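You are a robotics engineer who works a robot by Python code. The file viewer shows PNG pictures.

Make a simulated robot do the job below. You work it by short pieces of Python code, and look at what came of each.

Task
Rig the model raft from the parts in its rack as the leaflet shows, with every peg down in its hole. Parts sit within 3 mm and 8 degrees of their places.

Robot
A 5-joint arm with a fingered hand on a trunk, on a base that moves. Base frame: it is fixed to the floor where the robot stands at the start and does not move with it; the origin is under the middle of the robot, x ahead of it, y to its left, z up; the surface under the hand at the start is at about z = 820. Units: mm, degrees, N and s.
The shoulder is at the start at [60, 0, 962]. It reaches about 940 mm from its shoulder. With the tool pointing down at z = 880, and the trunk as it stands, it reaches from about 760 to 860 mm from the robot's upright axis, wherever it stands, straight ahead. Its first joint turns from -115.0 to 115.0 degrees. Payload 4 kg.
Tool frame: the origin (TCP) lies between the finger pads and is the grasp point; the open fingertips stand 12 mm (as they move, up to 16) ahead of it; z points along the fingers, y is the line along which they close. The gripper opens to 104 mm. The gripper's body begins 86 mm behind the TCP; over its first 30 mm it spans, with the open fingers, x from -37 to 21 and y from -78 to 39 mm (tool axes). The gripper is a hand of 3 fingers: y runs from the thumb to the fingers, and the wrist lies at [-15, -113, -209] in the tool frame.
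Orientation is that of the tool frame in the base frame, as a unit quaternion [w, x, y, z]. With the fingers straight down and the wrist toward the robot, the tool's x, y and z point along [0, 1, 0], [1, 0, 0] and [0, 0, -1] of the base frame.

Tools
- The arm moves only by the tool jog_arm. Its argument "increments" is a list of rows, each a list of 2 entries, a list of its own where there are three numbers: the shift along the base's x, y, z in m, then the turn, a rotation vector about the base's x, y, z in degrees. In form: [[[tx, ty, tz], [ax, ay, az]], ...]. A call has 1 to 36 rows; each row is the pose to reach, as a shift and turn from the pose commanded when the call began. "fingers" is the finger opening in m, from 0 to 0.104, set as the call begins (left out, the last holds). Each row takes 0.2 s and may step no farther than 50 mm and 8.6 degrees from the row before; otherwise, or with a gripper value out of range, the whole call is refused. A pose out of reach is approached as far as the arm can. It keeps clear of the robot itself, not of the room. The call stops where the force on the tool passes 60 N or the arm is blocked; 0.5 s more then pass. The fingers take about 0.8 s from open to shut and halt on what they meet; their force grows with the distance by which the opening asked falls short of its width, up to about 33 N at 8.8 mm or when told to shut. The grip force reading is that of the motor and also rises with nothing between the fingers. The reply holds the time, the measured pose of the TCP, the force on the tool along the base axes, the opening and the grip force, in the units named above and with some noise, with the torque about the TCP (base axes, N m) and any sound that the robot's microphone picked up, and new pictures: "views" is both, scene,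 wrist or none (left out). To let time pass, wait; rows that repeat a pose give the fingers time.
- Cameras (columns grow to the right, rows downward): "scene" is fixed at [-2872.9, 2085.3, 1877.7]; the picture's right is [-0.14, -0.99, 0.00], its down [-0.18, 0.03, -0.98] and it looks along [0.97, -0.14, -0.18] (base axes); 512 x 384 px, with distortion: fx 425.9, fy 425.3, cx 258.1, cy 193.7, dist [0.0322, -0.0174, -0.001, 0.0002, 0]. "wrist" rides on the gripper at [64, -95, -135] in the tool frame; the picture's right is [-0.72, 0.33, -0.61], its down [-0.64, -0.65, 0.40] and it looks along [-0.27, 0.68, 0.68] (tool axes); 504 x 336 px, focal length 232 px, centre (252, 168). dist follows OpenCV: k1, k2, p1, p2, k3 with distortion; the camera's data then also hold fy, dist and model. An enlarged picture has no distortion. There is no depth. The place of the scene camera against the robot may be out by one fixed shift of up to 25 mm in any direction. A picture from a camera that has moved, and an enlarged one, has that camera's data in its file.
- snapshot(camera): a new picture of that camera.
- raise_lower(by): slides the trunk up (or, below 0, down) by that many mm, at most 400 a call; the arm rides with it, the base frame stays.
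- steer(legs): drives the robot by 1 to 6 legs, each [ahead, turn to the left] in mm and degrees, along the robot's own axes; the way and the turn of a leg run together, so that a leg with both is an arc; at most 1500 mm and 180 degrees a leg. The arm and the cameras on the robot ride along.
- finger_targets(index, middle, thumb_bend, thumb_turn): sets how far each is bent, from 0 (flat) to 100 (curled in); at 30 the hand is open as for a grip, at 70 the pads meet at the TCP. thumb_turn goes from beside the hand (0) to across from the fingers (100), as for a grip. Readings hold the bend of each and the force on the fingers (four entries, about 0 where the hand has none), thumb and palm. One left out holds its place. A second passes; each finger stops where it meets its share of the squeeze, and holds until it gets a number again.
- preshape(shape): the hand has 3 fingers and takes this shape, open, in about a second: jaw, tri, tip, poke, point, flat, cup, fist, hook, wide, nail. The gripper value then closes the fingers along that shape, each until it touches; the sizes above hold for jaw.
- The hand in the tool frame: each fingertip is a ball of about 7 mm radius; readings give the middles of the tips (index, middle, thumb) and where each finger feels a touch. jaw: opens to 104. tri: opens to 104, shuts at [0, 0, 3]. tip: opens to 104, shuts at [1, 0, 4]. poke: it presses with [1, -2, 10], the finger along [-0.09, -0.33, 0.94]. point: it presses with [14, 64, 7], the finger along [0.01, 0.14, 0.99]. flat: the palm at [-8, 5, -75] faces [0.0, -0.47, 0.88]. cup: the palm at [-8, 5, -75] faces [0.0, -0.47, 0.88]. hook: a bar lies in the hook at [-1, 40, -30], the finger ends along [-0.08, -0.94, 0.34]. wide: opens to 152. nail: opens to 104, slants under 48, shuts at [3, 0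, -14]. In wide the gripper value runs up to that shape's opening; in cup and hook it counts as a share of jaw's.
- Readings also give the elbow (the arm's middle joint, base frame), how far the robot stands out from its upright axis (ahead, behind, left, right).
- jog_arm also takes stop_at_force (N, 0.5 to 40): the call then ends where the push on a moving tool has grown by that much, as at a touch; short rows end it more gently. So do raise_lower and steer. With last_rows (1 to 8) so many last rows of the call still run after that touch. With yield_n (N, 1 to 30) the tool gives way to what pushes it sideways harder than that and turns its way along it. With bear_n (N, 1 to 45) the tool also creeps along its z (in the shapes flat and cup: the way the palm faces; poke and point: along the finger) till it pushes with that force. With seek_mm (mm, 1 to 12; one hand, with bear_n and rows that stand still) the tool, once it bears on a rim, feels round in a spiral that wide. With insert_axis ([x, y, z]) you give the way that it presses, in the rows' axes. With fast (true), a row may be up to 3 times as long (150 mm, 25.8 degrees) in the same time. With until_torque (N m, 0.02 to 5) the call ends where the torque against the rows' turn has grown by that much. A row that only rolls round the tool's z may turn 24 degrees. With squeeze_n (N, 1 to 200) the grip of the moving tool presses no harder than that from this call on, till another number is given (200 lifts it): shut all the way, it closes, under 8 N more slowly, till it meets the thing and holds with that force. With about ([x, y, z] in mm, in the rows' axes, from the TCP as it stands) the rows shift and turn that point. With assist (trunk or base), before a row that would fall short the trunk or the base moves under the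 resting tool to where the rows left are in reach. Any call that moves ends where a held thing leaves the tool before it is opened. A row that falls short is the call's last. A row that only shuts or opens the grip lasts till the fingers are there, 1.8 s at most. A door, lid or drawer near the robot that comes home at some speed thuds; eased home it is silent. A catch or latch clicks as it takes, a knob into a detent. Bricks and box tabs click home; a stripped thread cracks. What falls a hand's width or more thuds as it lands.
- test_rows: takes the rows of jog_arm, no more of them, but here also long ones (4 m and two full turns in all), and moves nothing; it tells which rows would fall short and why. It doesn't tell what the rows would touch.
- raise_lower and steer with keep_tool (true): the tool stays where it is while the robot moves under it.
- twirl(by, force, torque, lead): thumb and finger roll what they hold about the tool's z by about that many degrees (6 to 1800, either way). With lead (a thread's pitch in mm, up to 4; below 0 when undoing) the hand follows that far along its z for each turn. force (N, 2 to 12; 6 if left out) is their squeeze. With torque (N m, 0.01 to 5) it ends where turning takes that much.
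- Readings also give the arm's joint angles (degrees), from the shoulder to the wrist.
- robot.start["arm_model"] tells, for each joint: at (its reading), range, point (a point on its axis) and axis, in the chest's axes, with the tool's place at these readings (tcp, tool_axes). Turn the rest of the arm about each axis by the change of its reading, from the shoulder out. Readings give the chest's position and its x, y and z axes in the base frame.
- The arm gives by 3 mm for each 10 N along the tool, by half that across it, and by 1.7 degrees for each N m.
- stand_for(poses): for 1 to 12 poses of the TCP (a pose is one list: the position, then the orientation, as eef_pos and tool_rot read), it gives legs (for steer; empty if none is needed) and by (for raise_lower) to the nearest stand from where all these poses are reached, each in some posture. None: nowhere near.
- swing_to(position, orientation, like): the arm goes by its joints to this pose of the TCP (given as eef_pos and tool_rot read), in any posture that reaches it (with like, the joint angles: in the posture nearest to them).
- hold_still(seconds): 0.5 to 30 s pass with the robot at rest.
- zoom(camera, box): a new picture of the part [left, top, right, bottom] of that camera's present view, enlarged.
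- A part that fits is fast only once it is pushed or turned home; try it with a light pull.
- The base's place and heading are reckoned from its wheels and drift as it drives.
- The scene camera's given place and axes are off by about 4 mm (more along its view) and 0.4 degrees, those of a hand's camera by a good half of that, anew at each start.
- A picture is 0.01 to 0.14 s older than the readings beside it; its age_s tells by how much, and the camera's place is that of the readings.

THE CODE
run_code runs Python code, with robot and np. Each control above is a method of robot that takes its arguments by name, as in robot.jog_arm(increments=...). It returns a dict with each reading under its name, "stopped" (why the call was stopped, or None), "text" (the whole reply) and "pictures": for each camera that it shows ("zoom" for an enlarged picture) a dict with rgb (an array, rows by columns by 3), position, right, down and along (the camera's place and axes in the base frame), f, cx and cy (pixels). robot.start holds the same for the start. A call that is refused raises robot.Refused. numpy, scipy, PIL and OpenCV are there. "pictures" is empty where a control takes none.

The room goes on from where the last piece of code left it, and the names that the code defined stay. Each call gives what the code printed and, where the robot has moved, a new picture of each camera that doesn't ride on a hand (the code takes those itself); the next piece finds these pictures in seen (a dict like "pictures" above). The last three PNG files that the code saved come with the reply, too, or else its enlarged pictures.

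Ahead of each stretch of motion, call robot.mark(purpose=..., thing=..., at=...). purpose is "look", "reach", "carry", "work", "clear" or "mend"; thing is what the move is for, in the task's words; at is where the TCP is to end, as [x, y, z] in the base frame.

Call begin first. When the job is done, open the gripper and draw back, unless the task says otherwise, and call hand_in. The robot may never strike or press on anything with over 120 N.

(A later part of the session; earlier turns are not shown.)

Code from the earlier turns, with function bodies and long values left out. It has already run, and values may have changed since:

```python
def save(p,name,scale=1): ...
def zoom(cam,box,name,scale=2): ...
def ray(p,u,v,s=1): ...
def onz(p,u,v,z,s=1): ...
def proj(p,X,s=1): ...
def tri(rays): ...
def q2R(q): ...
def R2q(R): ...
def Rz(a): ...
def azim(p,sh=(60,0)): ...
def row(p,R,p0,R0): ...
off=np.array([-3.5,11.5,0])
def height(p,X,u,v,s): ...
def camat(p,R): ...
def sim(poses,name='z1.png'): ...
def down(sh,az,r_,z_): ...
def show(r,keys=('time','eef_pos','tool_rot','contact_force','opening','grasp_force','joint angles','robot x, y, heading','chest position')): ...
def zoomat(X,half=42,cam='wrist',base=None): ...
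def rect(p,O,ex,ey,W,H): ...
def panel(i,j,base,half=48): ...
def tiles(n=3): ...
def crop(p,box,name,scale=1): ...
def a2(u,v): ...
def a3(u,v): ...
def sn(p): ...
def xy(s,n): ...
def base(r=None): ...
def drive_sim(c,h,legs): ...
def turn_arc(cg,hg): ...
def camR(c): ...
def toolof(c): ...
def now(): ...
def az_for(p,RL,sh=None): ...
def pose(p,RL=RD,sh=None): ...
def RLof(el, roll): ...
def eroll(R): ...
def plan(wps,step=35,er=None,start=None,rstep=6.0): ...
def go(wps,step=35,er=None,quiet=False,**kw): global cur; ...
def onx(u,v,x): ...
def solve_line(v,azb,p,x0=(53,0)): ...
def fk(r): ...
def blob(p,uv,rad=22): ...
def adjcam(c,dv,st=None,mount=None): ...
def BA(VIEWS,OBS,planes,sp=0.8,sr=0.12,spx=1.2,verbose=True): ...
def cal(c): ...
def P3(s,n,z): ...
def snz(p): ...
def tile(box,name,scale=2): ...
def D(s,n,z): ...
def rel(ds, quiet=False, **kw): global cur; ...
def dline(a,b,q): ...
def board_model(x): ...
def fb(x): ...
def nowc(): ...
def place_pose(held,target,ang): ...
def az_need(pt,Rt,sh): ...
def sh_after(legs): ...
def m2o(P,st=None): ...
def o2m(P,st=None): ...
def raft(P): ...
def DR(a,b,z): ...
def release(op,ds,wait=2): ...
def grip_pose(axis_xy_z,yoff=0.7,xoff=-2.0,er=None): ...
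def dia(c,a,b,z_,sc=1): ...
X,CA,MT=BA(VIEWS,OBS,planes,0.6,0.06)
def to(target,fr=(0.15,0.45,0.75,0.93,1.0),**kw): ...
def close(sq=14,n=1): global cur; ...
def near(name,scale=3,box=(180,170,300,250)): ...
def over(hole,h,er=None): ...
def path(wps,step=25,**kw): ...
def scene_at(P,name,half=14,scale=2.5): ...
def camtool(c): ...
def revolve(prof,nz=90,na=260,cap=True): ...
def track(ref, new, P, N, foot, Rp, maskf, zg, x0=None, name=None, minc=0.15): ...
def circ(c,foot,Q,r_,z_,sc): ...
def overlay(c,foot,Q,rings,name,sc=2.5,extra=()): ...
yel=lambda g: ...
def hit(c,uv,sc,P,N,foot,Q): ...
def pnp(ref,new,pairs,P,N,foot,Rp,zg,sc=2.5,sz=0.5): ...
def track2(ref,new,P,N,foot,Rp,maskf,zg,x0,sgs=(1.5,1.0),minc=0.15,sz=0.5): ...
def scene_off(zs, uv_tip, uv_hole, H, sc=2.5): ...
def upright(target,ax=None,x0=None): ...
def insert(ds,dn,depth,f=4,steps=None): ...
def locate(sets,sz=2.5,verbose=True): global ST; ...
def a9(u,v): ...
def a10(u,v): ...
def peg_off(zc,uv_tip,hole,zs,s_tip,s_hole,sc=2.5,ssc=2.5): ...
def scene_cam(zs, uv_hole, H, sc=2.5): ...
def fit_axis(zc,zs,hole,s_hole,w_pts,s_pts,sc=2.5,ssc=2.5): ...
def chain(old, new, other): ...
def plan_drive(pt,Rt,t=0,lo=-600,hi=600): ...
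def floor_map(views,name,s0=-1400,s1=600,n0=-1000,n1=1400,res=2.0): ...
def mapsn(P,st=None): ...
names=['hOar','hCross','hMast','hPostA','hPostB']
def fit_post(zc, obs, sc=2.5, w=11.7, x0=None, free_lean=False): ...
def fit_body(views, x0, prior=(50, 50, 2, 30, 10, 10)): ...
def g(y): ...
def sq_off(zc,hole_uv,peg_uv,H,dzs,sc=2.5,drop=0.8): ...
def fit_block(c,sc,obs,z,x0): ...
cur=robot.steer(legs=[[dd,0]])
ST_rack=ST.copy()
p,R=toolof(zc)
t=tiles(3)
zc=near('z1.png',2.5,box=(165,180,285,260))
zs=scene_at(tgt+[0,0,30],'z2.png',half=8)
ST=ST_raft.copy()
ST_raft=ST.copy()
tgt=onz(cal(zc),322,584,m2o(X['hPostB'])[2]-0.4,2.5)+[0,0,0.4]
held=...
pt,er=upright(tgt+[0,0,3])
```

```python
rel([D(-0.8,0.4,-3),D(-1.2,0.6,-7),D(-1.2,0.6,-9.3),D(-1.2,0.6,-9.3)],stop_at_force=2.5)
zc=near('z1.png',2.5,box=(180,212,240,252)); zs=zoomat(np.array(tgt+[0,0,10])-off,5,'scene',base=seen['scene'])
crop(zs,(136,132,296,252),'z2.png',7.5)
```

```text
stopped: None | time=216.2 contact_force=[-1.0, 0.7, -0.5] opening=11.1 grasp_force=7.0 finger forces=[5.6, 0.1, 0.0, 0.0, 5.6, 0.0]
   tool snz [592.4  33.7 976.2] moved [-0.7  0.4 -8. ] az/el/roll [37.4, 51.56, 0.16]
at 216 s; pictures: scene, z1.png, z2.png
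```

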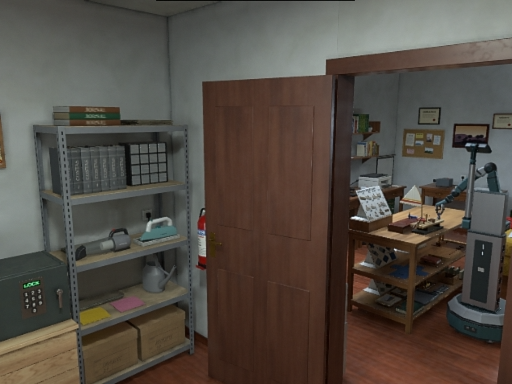

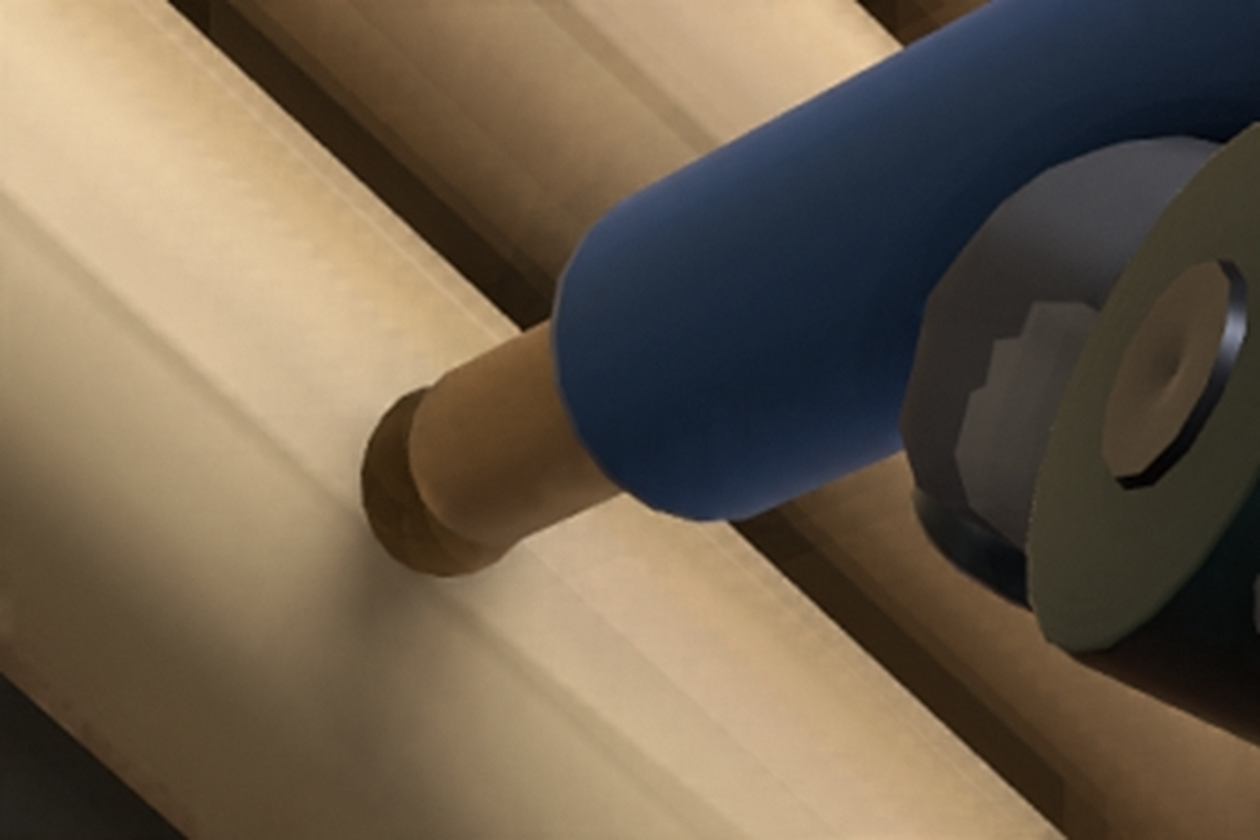

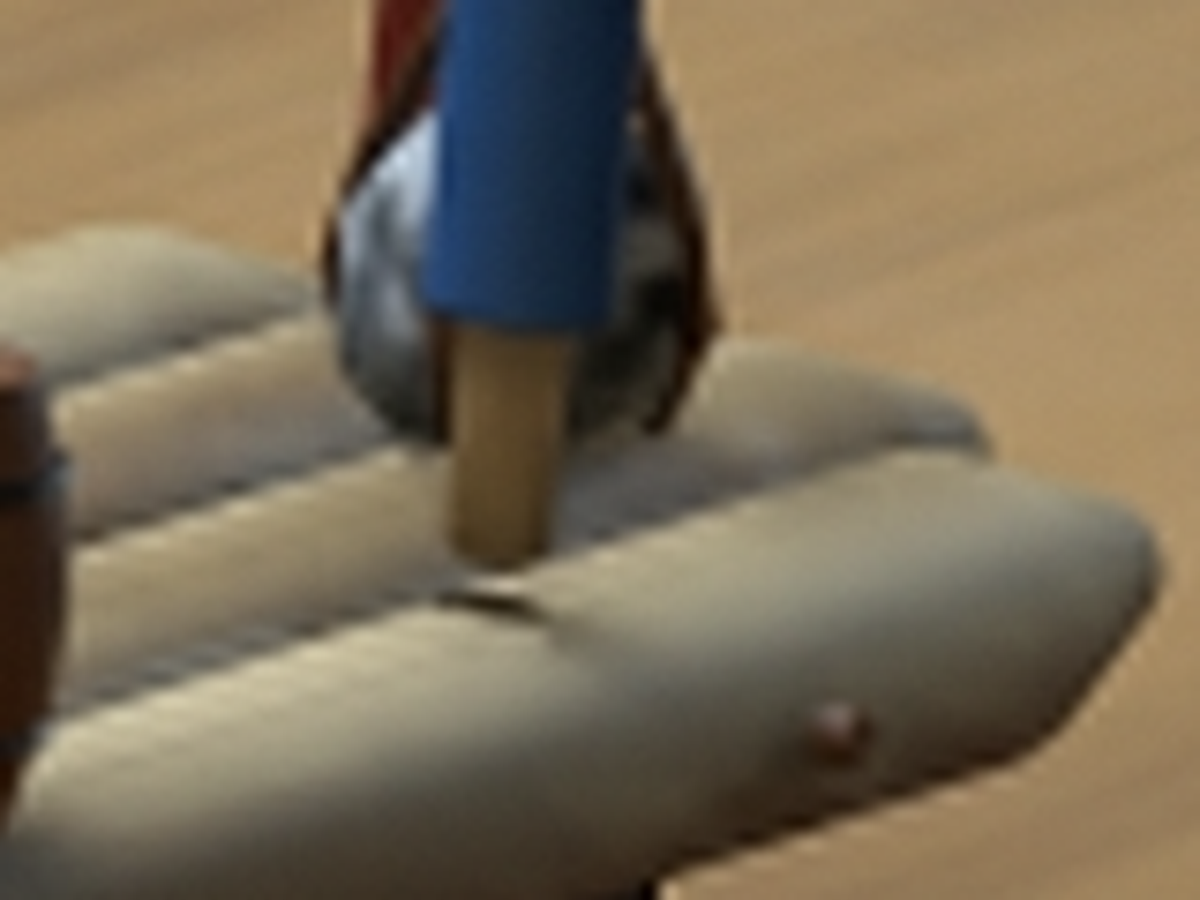

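```python
H=onz(cal(zc),441,481,tgt[2]-0.4,2.5)
for dz in (3.5,4,4.5): print(dz,snz(onz(cal(zc),488,454,tgt[2]+dz,2.5))-snz(H))
e=snz(onz(cal(zc),488,454,tgt[2]+4,2.5))-snz(H)
insert(-e[0],-e[1],25,f=3,steps=[1,2.5,4,5.5,8,12,16,19.5,21,22,22.8,23.5,24.2,25])
zc=near('z1.png',2.5,box=(180,195,270,255))
```

```text
3.5 [0.  0.4 3.9]
4 [-0.1  0.1  4.4]
4.5 [-0.3 -0.1  4.9]
stopped: stopped in row 14: the force on the tool changed by as much as was asked; the commanded pose now lies on the row's line, as far along as the tool got | time=219.8 contact_force=[0.2, -0.8, 1.9] opening=11.1 grasp_force=7.1 finger forces=[6.2, 0.0, 0.0, 0.0, 5.9, 0.1]
   tool snz [590.9  33.4 952.7] moved [ -1.5  -0.3 -23.5] az/el/roll [37.46, 51.49, 0.27]
at 220 s; pictures: scene, z1.png
```

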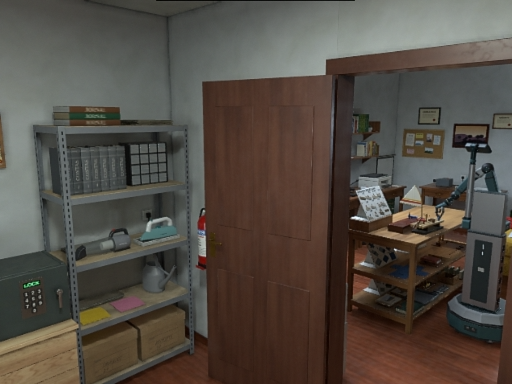

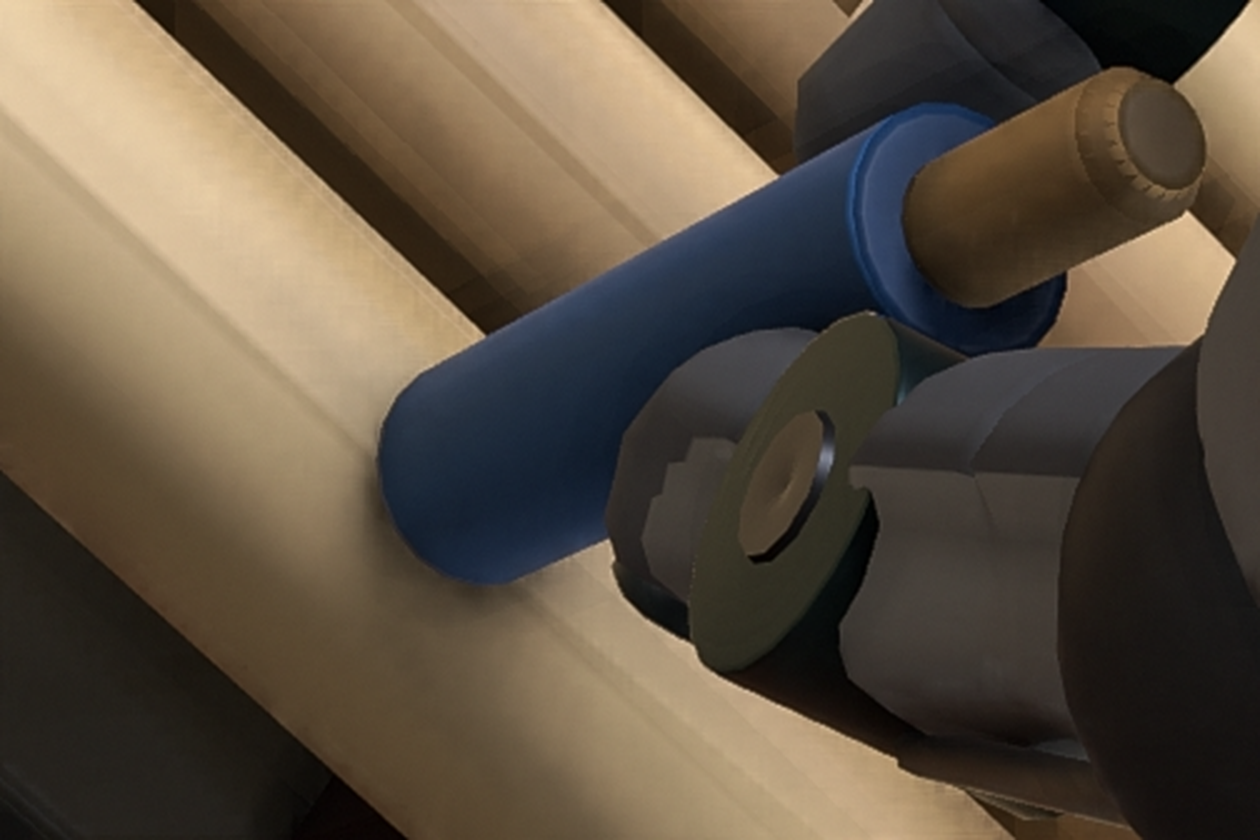

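```python
release(0.030,[D(0,0,6),D(0,0,20),D(0,3,38)],wait=2)
zs=scene_at(tgt+[0,0,30],'z3.png',half=8)
PB=m2o(X['postBTop'],ST_rack); ER=(51.7,0)
pt=grip_pose(PB+[0,0,-24.5],yoff=-0.9,xoff=0.4,er=ER); hov=pt+[0,0,40]
robot.mark(purpose='reach',thing='blue post',at=[float(x) for x in pt])
p,R=now(); go([p*0.7+hov*0.3+[0,0,20],p*0.15+hov*0.85+[0,0,20],hov],step=36,er=ER)
zc=near('z1.png',2.5,box=(170,185,275,255)); zs=scene_at(PB,'z2.png',half=8)
```

```text
stopped: None | time=222.0 contact_force=[-0.2, 0.5, 0.0] opening=30.6 grasp_force=0.1 finger forces=[0.1, 0.0, 0.0, 0.1, 0.0, 0.0]
   tool snz [592.5  35.8 990.1] moved [ 1.6  2.4 37.5] az/el/roll [37.38, 51.5, 0.17]
stopped: None | time=224.6 eef_pos=[901.2, 34.3, 965.2] contact_force=[1.0, 0.7, -0.5] opening=30.6 grasp_force=0.1 finger forces=[0.1, 0.0, 0.0, 0.0, 0.0, 0.1]
   tool [901.7  32.4 966.7] err [ 1.4 -0.3 -1. ] az/el/roll [38.24, 51.9, -0.16] rows 11
at 225 s; pictures: scene, z3.png, z1.png, z2.png
```

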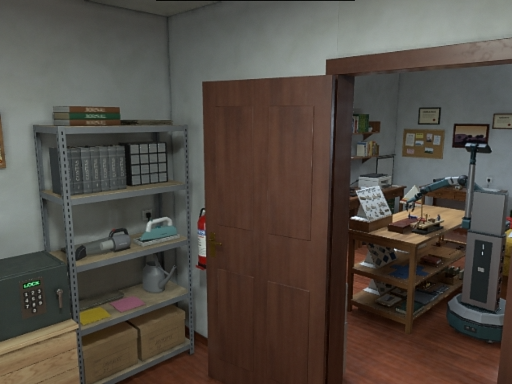

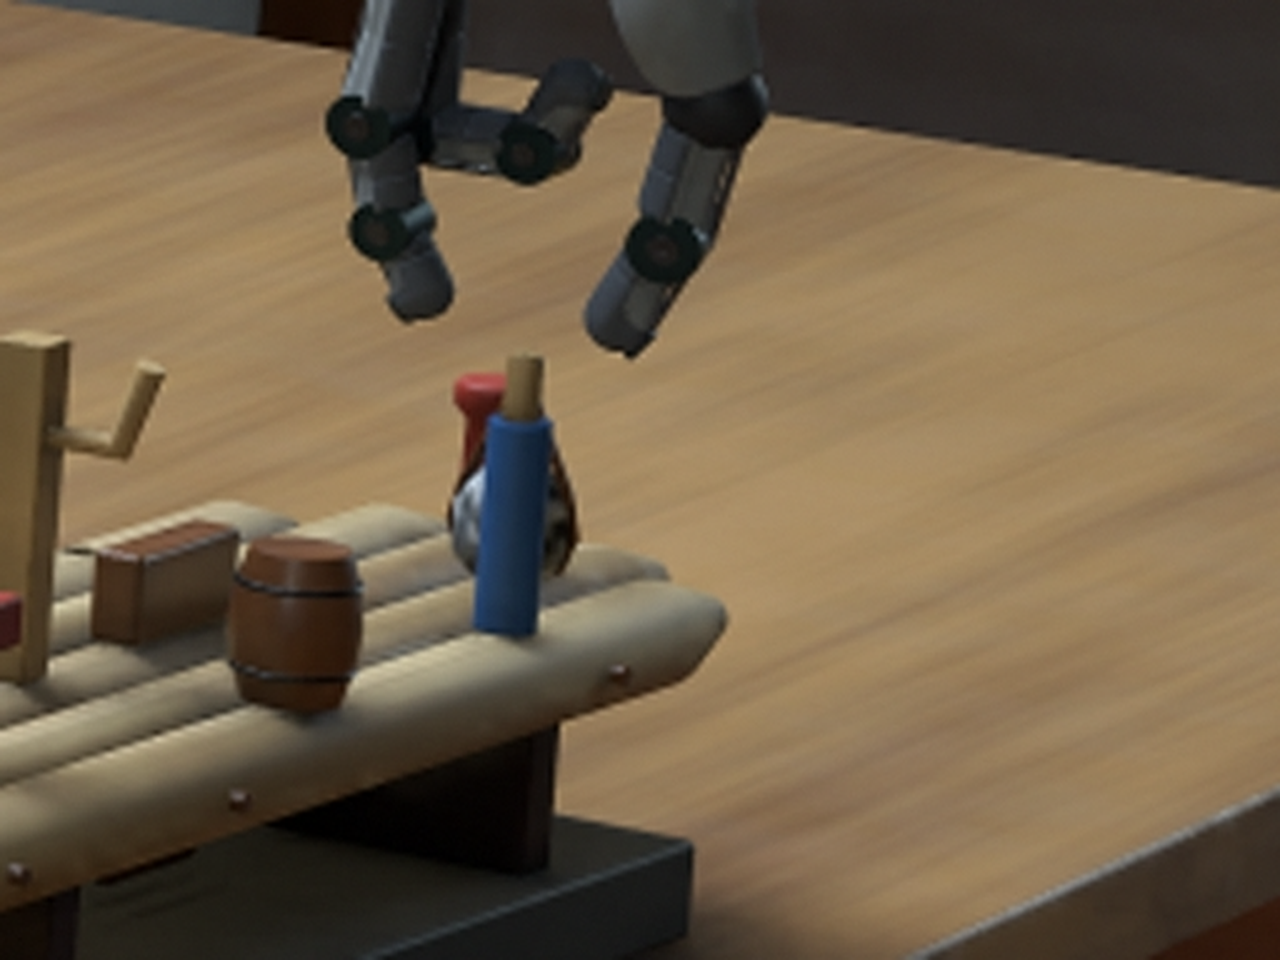

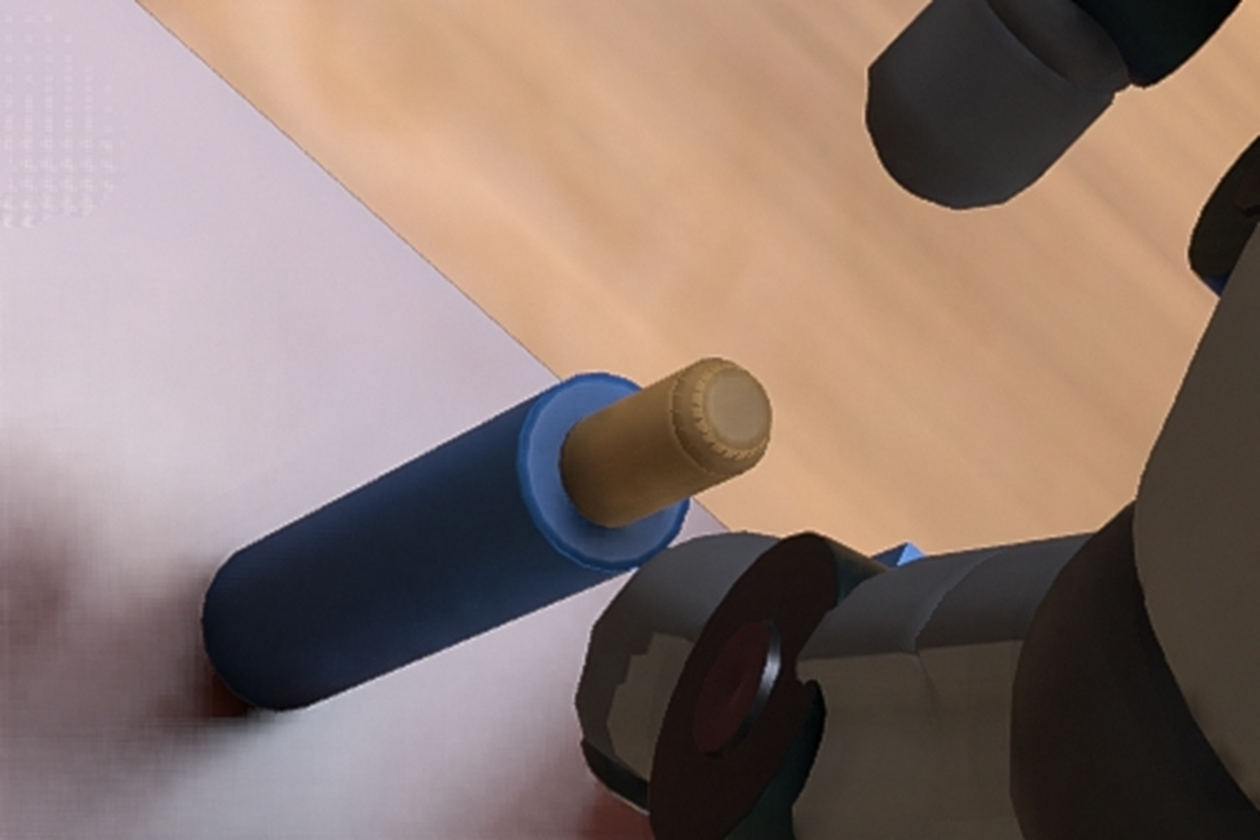

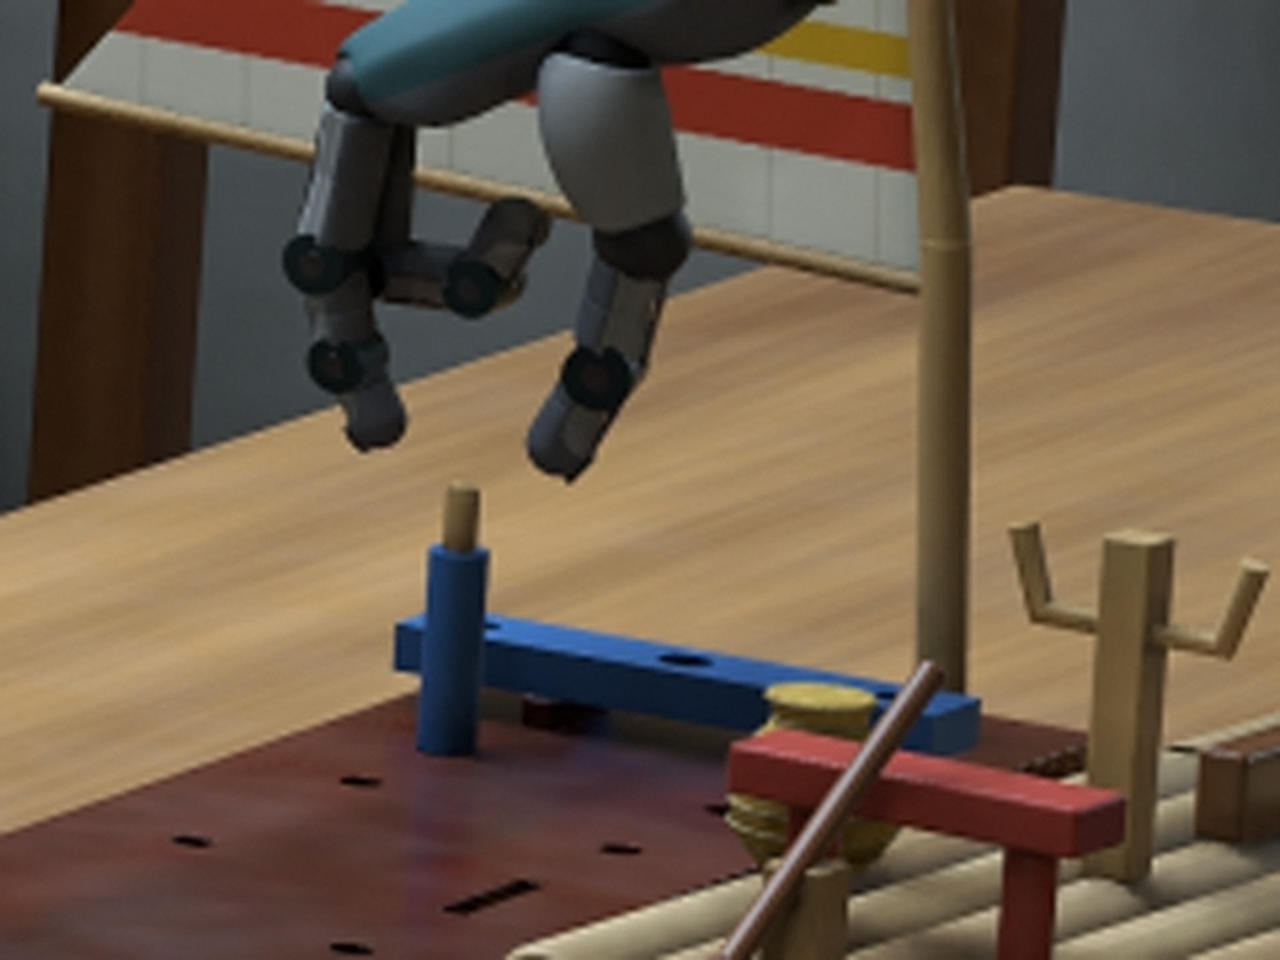

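```python
p,R=toolof(zc); zs_=p[2]-31.8
for uv,hh in [((736,406),15.5),((603,472),0),((270,627),-49.5)]: print(snz(onz(cal(zc),*uv,zs_+hh,2.5)))
sh_=onz(cal(zc),603,472,zs_,2.5); print('dia',np.linalg.norm(onz(cal(zc),590,372,zs_-.5,2.5)-onz(cal(zc),618,572,zs_-.5,2.5)))
pt=grip_pose(sh_-[0,0,8.8],yoff=-1.1,xoff=0.6,er=ER); print(snz(pt)-snz(p))
d=pt-p; rel([np.r_[d[:2]*min(1,f*2.5),d[2]*f] for f in (0.15,0.5,0.82,0.96,1.0)],fingers=0.024)
zc=near('z1.png',2.5,box=(180,170,285,240)); print(cur['fingertips'])
zs=scene_at(np.r_[sh_[:2],925],'z2.png',half=8)
```

```text
[576.  304.1 950.4]
[575.7 303.4 934.9]
[575.  303.  885.4]
dia 13.992136700562162
[ -0.7  -0.3 -36.9]
stopped: None | time=226.0 contact_force=[0.4, -0.5, 0.0] opening=21.7 grasp_force=0.1 finger forces=[0.0, 0.0, 0.0, 0.1, 0.1, 0.0]
   tool snz [573.6 305.4 931. ] moved [ -3.4   0.7 -35.6] az/el/roll [38.38, 51.75, -0.05]
[[0.7, 18.6, 4.2], [-9.0, -3.6, -46.7], [-0.2, -20.2, 2.6]]
at 226 s; pictures: scene, z1.png, z2.png
```

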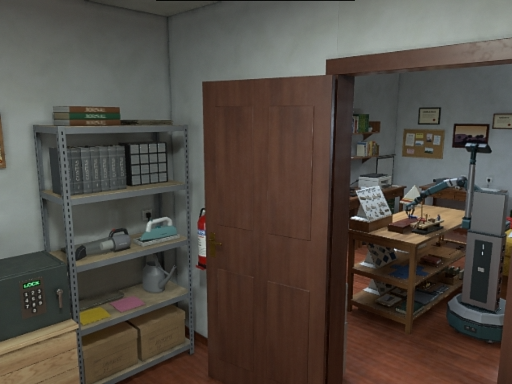

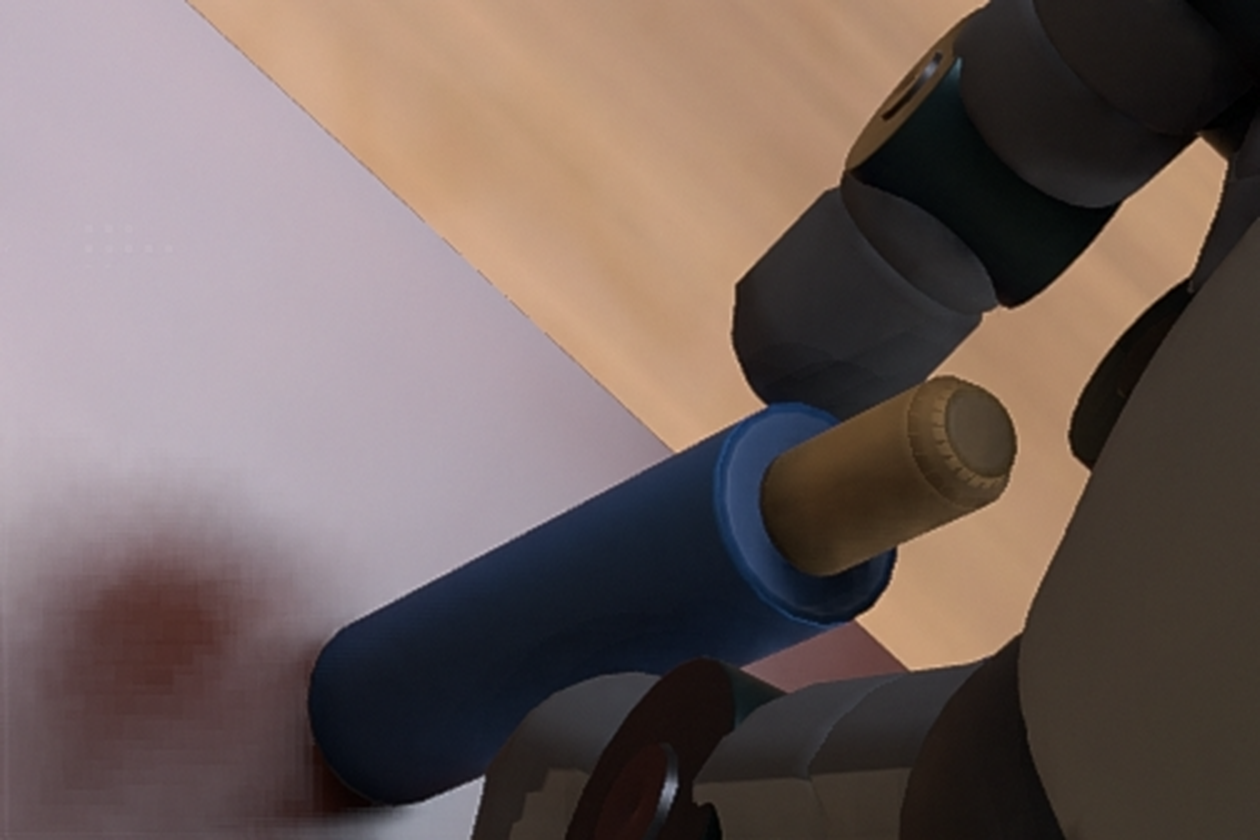

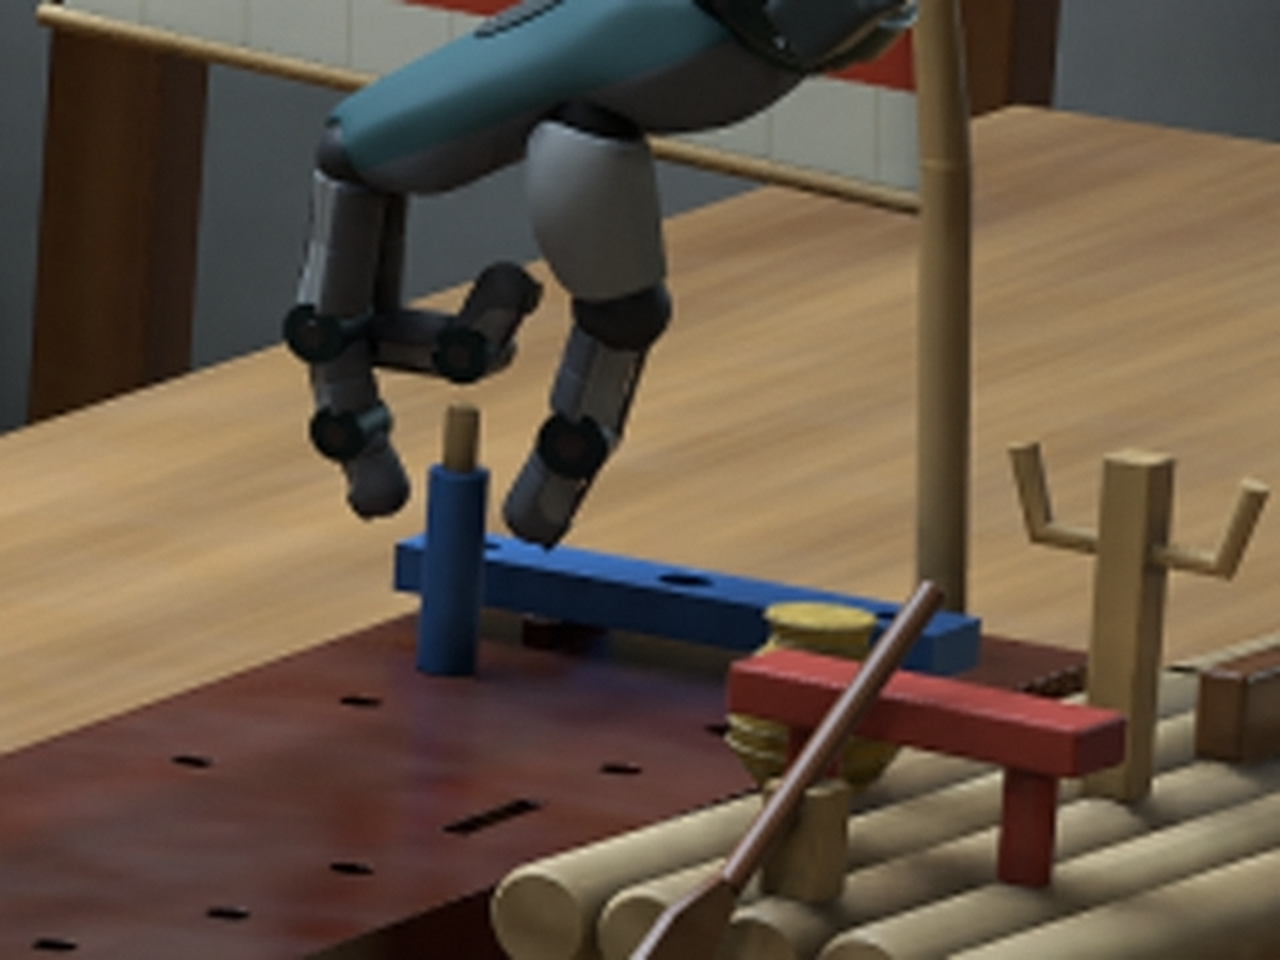

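```python
p,R=toolof(zc)
rel([R@np.array([-0.3,0,0])]*4,fingers=0.0,squeeze_n=7)
print(cur['fingertips'])
if min(cur['finger forces'][0],cur['finger forces'][4])>2.5 and np.linalg.norm(cur['mean force'])<1.5:
    robot.mark(purpose='carry',thing='blue post',at=[float(x) for x in m2o(X['hPostA'],ST_raft)+[0,0,44]])
    rel([D(0,0,1.5),D(0,0,5),D(0,0,9),D(0,0,12)],stop_at_force=4)
zc=near('z1.png',2.5,box=(180,170,285,240)); print(cur['fingertips'])
```

```text
stopped: None | time=227.9 contact_force=[0.6, 0.1, 0.3] mean force=[-0.18, -0.33, -0.04] opening=9.4 grasp_force=6.7 finger forces=[7.0, 0.0, 0.0, 0.0, 6.8, 0.0]
   tool snz [573.6 305.5 931.3] moved [0.1 0.  0.3] az/el/roll [38.39, 51.72, -0.05]
[[1.0, 10.4, 3.8], [-9.1, -2.7, -56.7], [-0.1, -12.4, 3.1]]
stopped: None | time=229.0 contact_force=[0.0, 0.2, 0.6] opening=9.4 grasp_force=6.9 finger forces=[6.9, 0.1, 0.0, 0.0, 6.9, 0.0]
   tool snz [574.5 305.3 943.4] moved [ 0.8 -0.1 12.1] az/el/roll [38.24, 51.79, -0.17]
[[1.0, 10.4, 3.8], [-8.6, -2.2, -58.8], [-0.1, -12.4, 3.1]]
at 229 s; pictures: scene, z1.png
```

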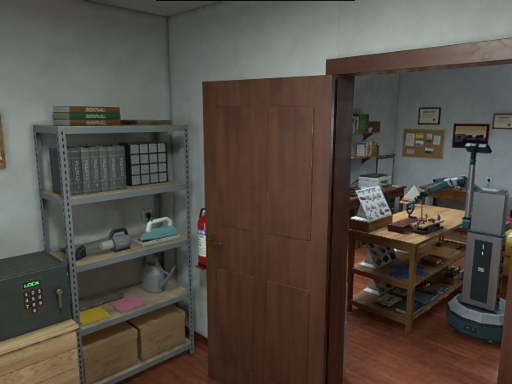

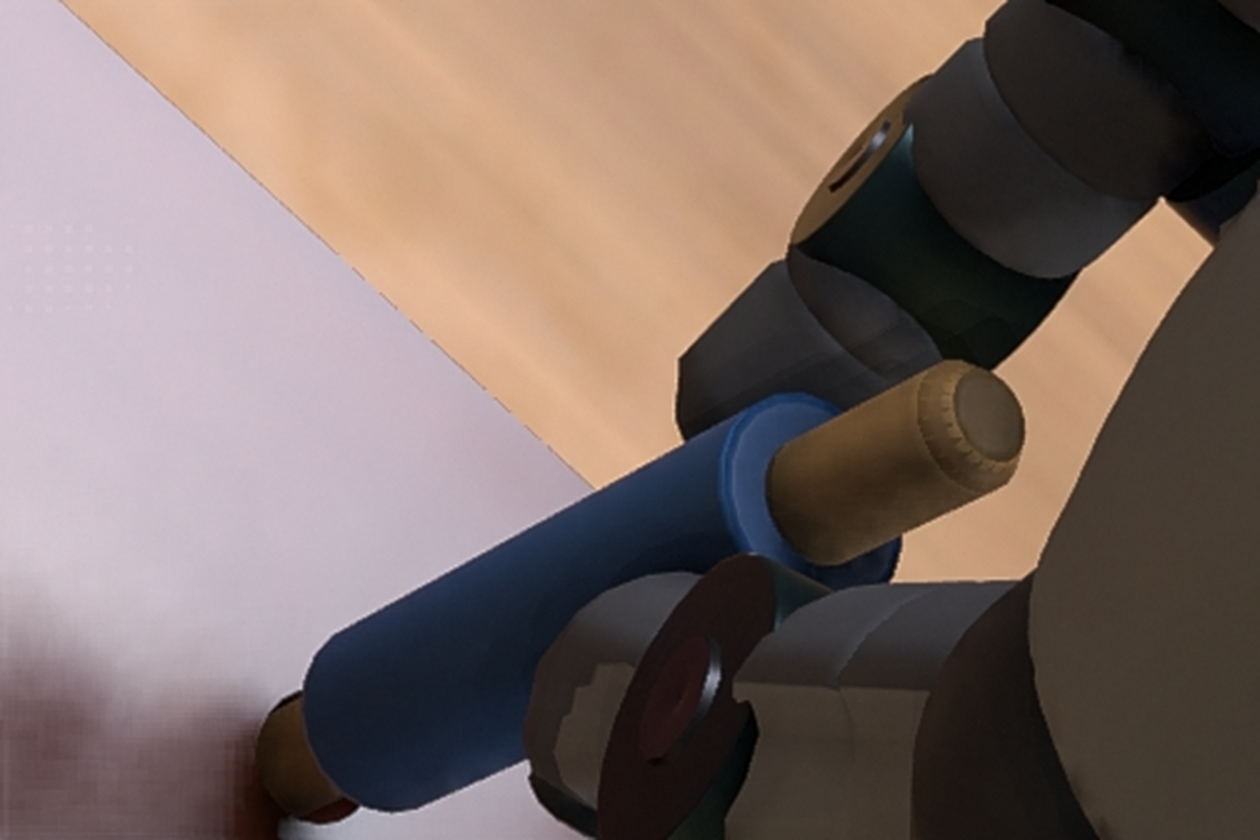

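```python
p,R=toolof(zc); ST=ST_raft.copy()
held=dict(p=np.array([0.8,-5.0,64.0]),ax=np.array([0,0.055,-1.0]))
tgt=m2o(X['hPostA']); pt,er=upright(tgt+[0,0,13]); print(snz(pt),er)
go([p+[0,0,18],p+D(1,-14,44),p*0.4+pt*0.6+[0,0,34],pt+[0,0,10],pt],step=30,er=er)
zc=near('z1.png',2.5,box=(165,180,285,260)); zs=scene_at(tgt+[0,0,30],'z2.png',half=8)
```

```text
[601.9 136.9 986.6] (np.float64(49.851905274471186), np.float64(4.401604911281887e-09))
stopped: None | time=231.7 eef_pos=[780.9, -88.0, 984.9] contact_force=[0.0, 0.1, -0.3] opening=7.9 grasp_force=7.0 finger forces=[6.6, 0.0, 0.0, 0.1, 6.8, 0.1]
   tool [779.8 -89.4 986.2] err [-1.2 -2.5 -0.4] az/el/roll [36.12, 49.95, -0.18] rows 11
at 232 s; pictures: scene, z1.png, z2.png
```

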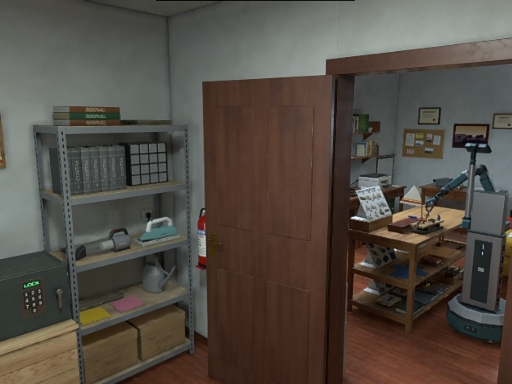

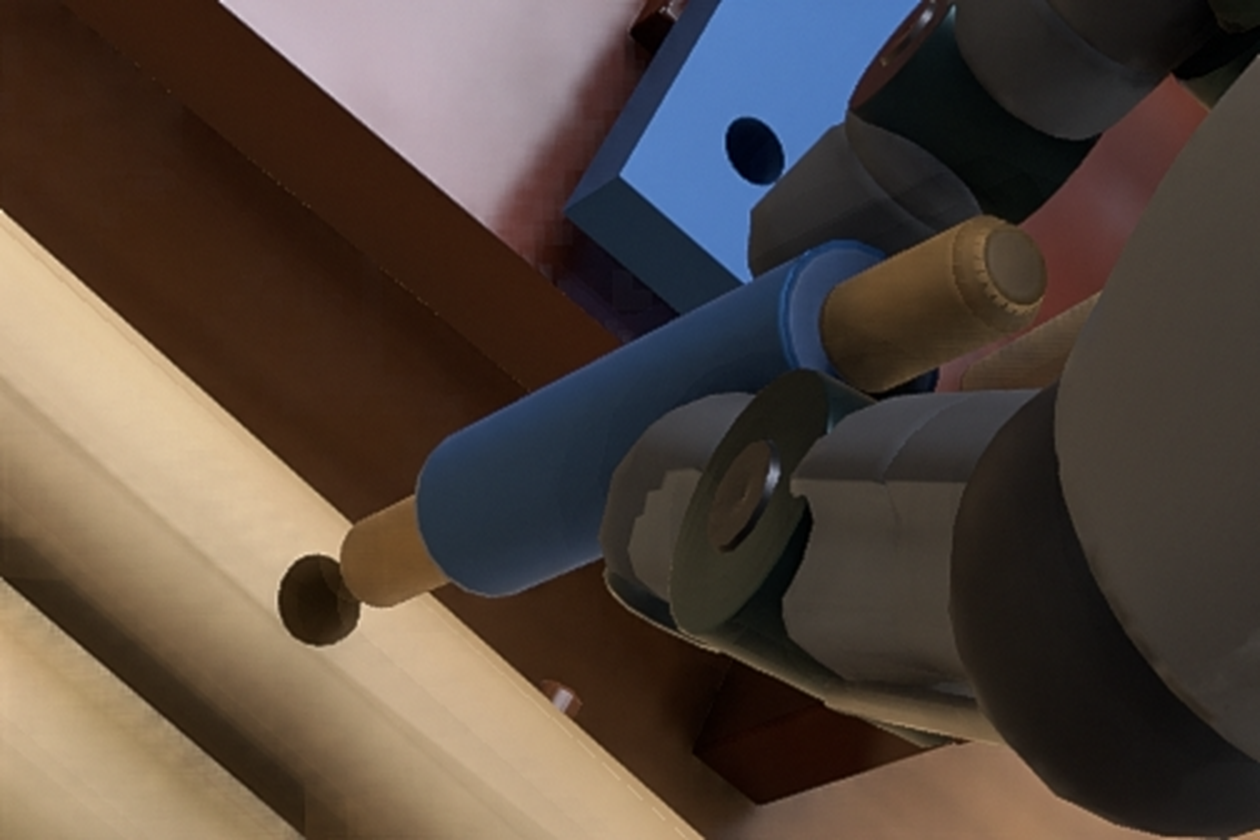

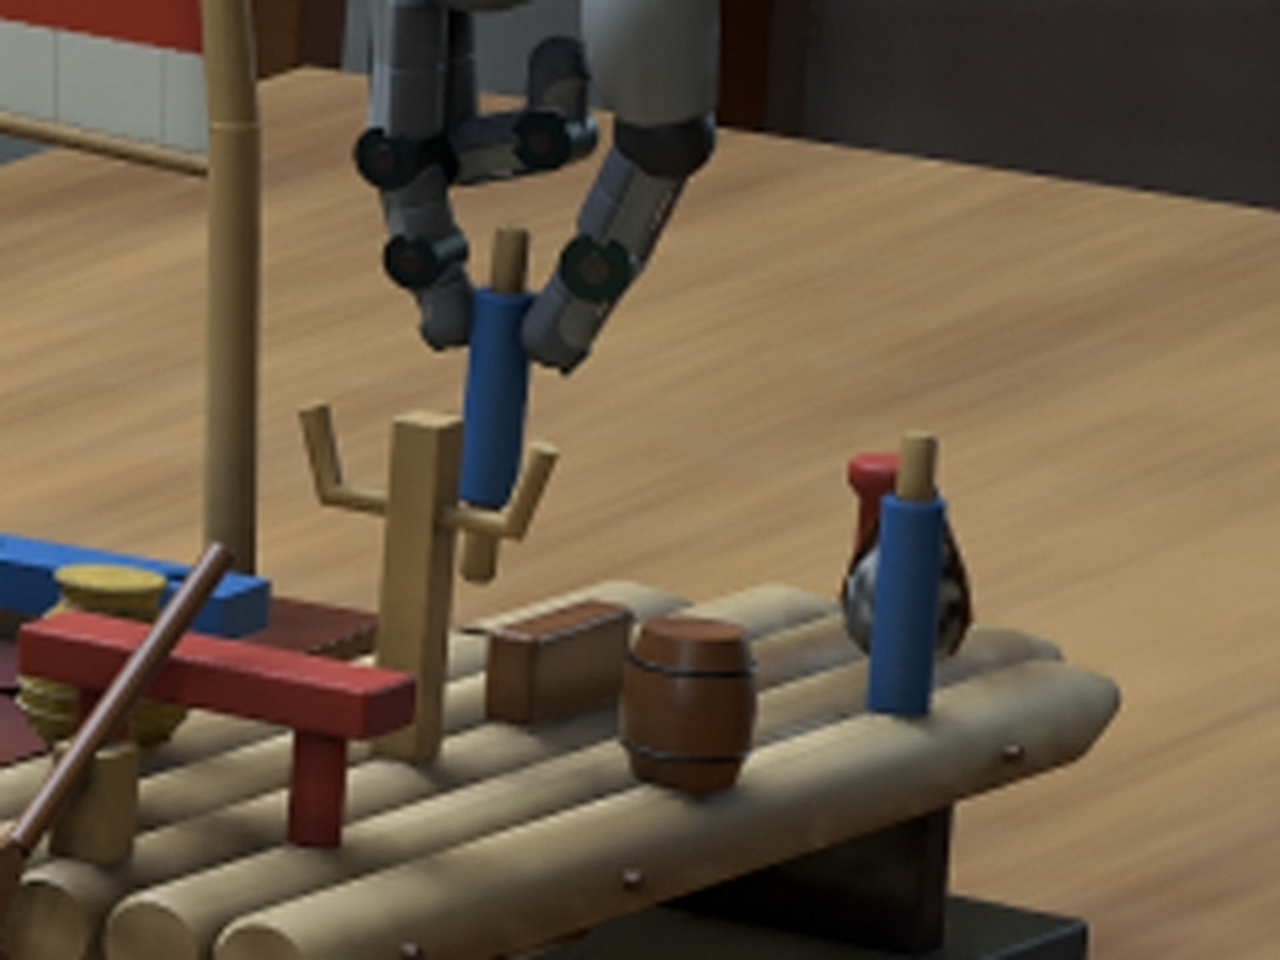

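```python
print(cur['fingertips'])
tgt=onz(cal(zc),319,600,m2o(X['hPostA'])[2]-0.4,2.5)+[0,0,0.4]; print(snz(tgt),snz(m2o(X['hPostA'])))
held=fit_axis(zc,zs,tgt,(479,631),[(1.3,(382,561)),(19.5,(482,513)),(69,(859,335)),(84.5,(1012,263))],[(0,(477,582)),(19.5,(485,502)),(69,(503,292)),(84.5,(512,228))])
print(held); pt,er=upright(tgt+[0,0,3]); print(snz(pt)-snz(now()[0]),er)
```

```text
[[1.0, 10.4, 3.8], [-8.9, -1.9, -59.5], [1.2, -12.9, 2.9]]
[602.5 135.3 909.4] [601.1 135.4 909.4]
tip-hole [-0.8  0.1 10.6] lean s,n [ 1.2 -0.6] scale 1.04 res [-0.7 -0.4  1.7 -1.3  0.9 -1.  -0.6 -0.4  1.2  2.3  1.2  1.1  1.9  0.5  0.8 -0.4  0.4]
{'p': array([ 1.7, -2.6, 66.1]), 'ax': array([-0.,  0., -1.])}
[-0.6  0.6 -7.6] (np.float64(50.515356130905886), np.float64(-2.0618048349795943))
at 232 s; pictures: none, as the robot has not moved
```

```python
rel([D(0.5,-0.1,-3),D(0.8,-0.1,-6.5),D(0.8,-0.1,-8.5),D(0.8,-0.1,-8.5)],stop_at_force=2.5)
zc=near('z1.png',2.5,box=(180,212,240,252)); zs=zoomat(np.array(tgt+[0,0,10])-off,5,'scene',base=seen['scene'])
crop(zs,(136,132,296,252),'z2.png',7.5)
```

```text
stopped: None | time=232.8 contact_force=[-0.1, -0.2, -0.7] opening=7.9 grasp_force=6.6 finger forces=[6.6, 0.1, 0.0, 0.1, 6.6, 0.1]
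   tool snz [604.1 135.2 977.7] moved [ 0.8  0.7 -8.5] az/el/roll [35.95, 49.85, -0.37]
at 233 s; pictures: scene, z1.png, z2.png
```

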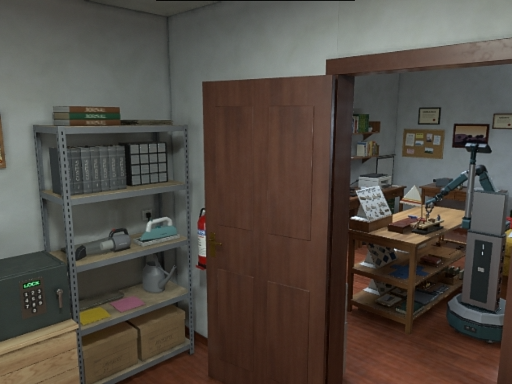

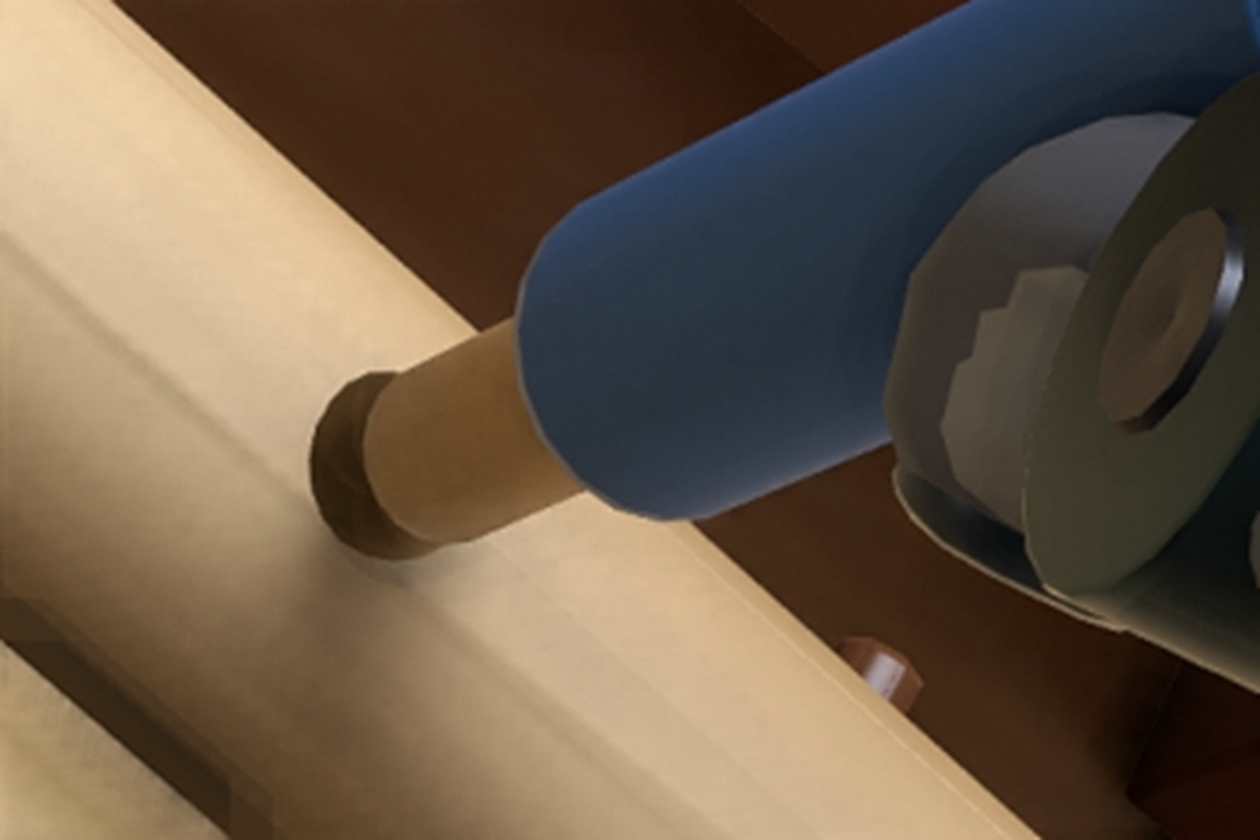

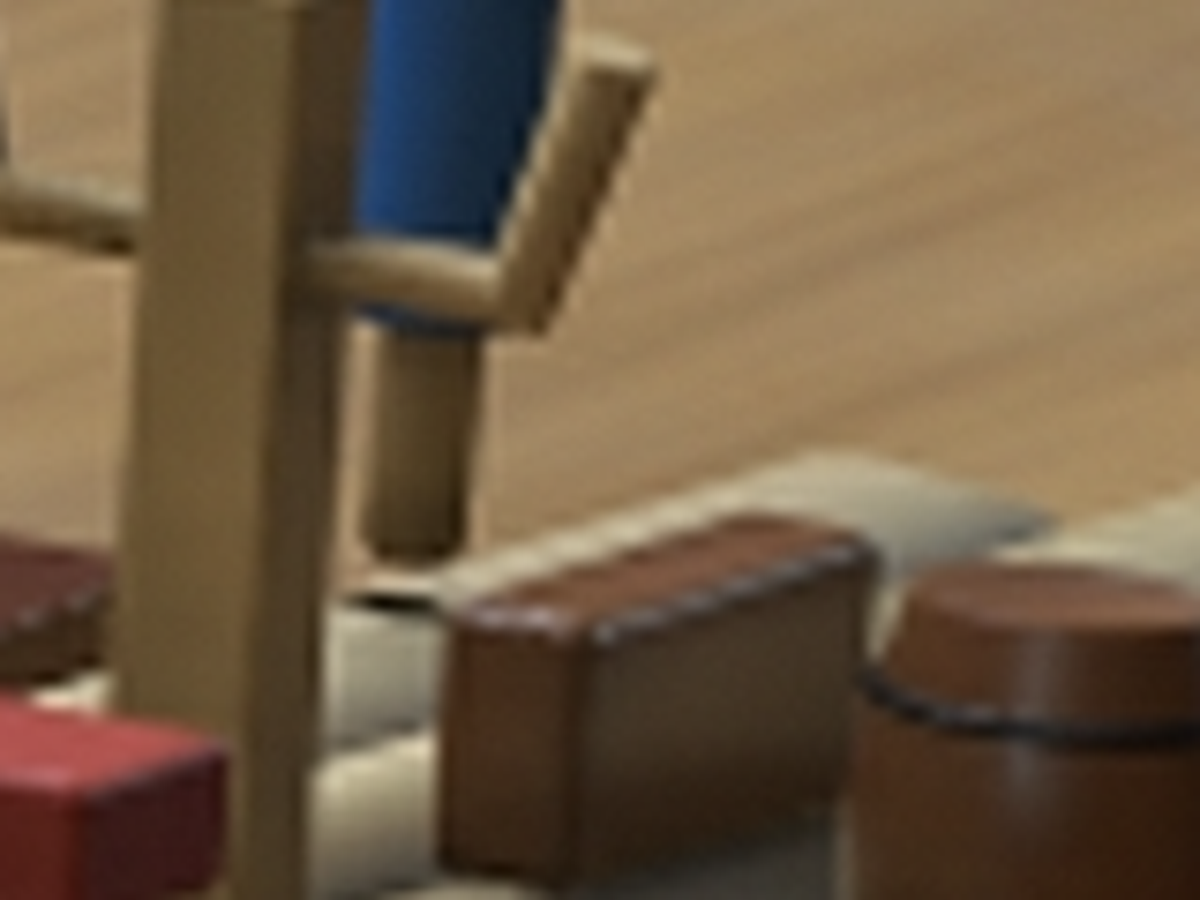

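```python
H=onz(cal(zc),390,465,tgt[2]-0.4,2.5)
for dz in (3.5,4,4.5): print(dz,np.round(snz(onz(cal(zc),442,453,tgt[2]+dz,2.5))-snz(H),2).tolist())
e=snz(onz(cal(zc),442,453,tgt[2]+4.2,2.5))-snz(H)
insert(-e[0],-e[1],25.5,f=3,steps=[0.6,2.2,4,5.5,8,12,16,19.5,21,22,22.8,23.5,24.2,25,25.5])
zc=near('z1.png',2.5,box=(180,195,270,255))
```

```text
3.5 [0.6, -0.16, 3.9]
4 [0.43, -0.42, 4.4]
4.5 [0.27, -0.69, 4.9]
stopped: stopped in row 15: the force on the tool changed by as much as was asked; the commanded pose now lies on the row's line, as far along as the tool got | time=236.4 contact_force=[-0.1, -0.3, 2.0] opening=7.9 grasp_force=7.2 finger forces=[7.0, 0.1, 0.1, 0.1, 6.8, 0.0]
   tool snz [602.1 135.9 954.4] moved [ -2.    0.7 -23.3] az/el/roll [36.03, 49.91, -0.27]
at 236 s; pictures: scene, z1.png
```

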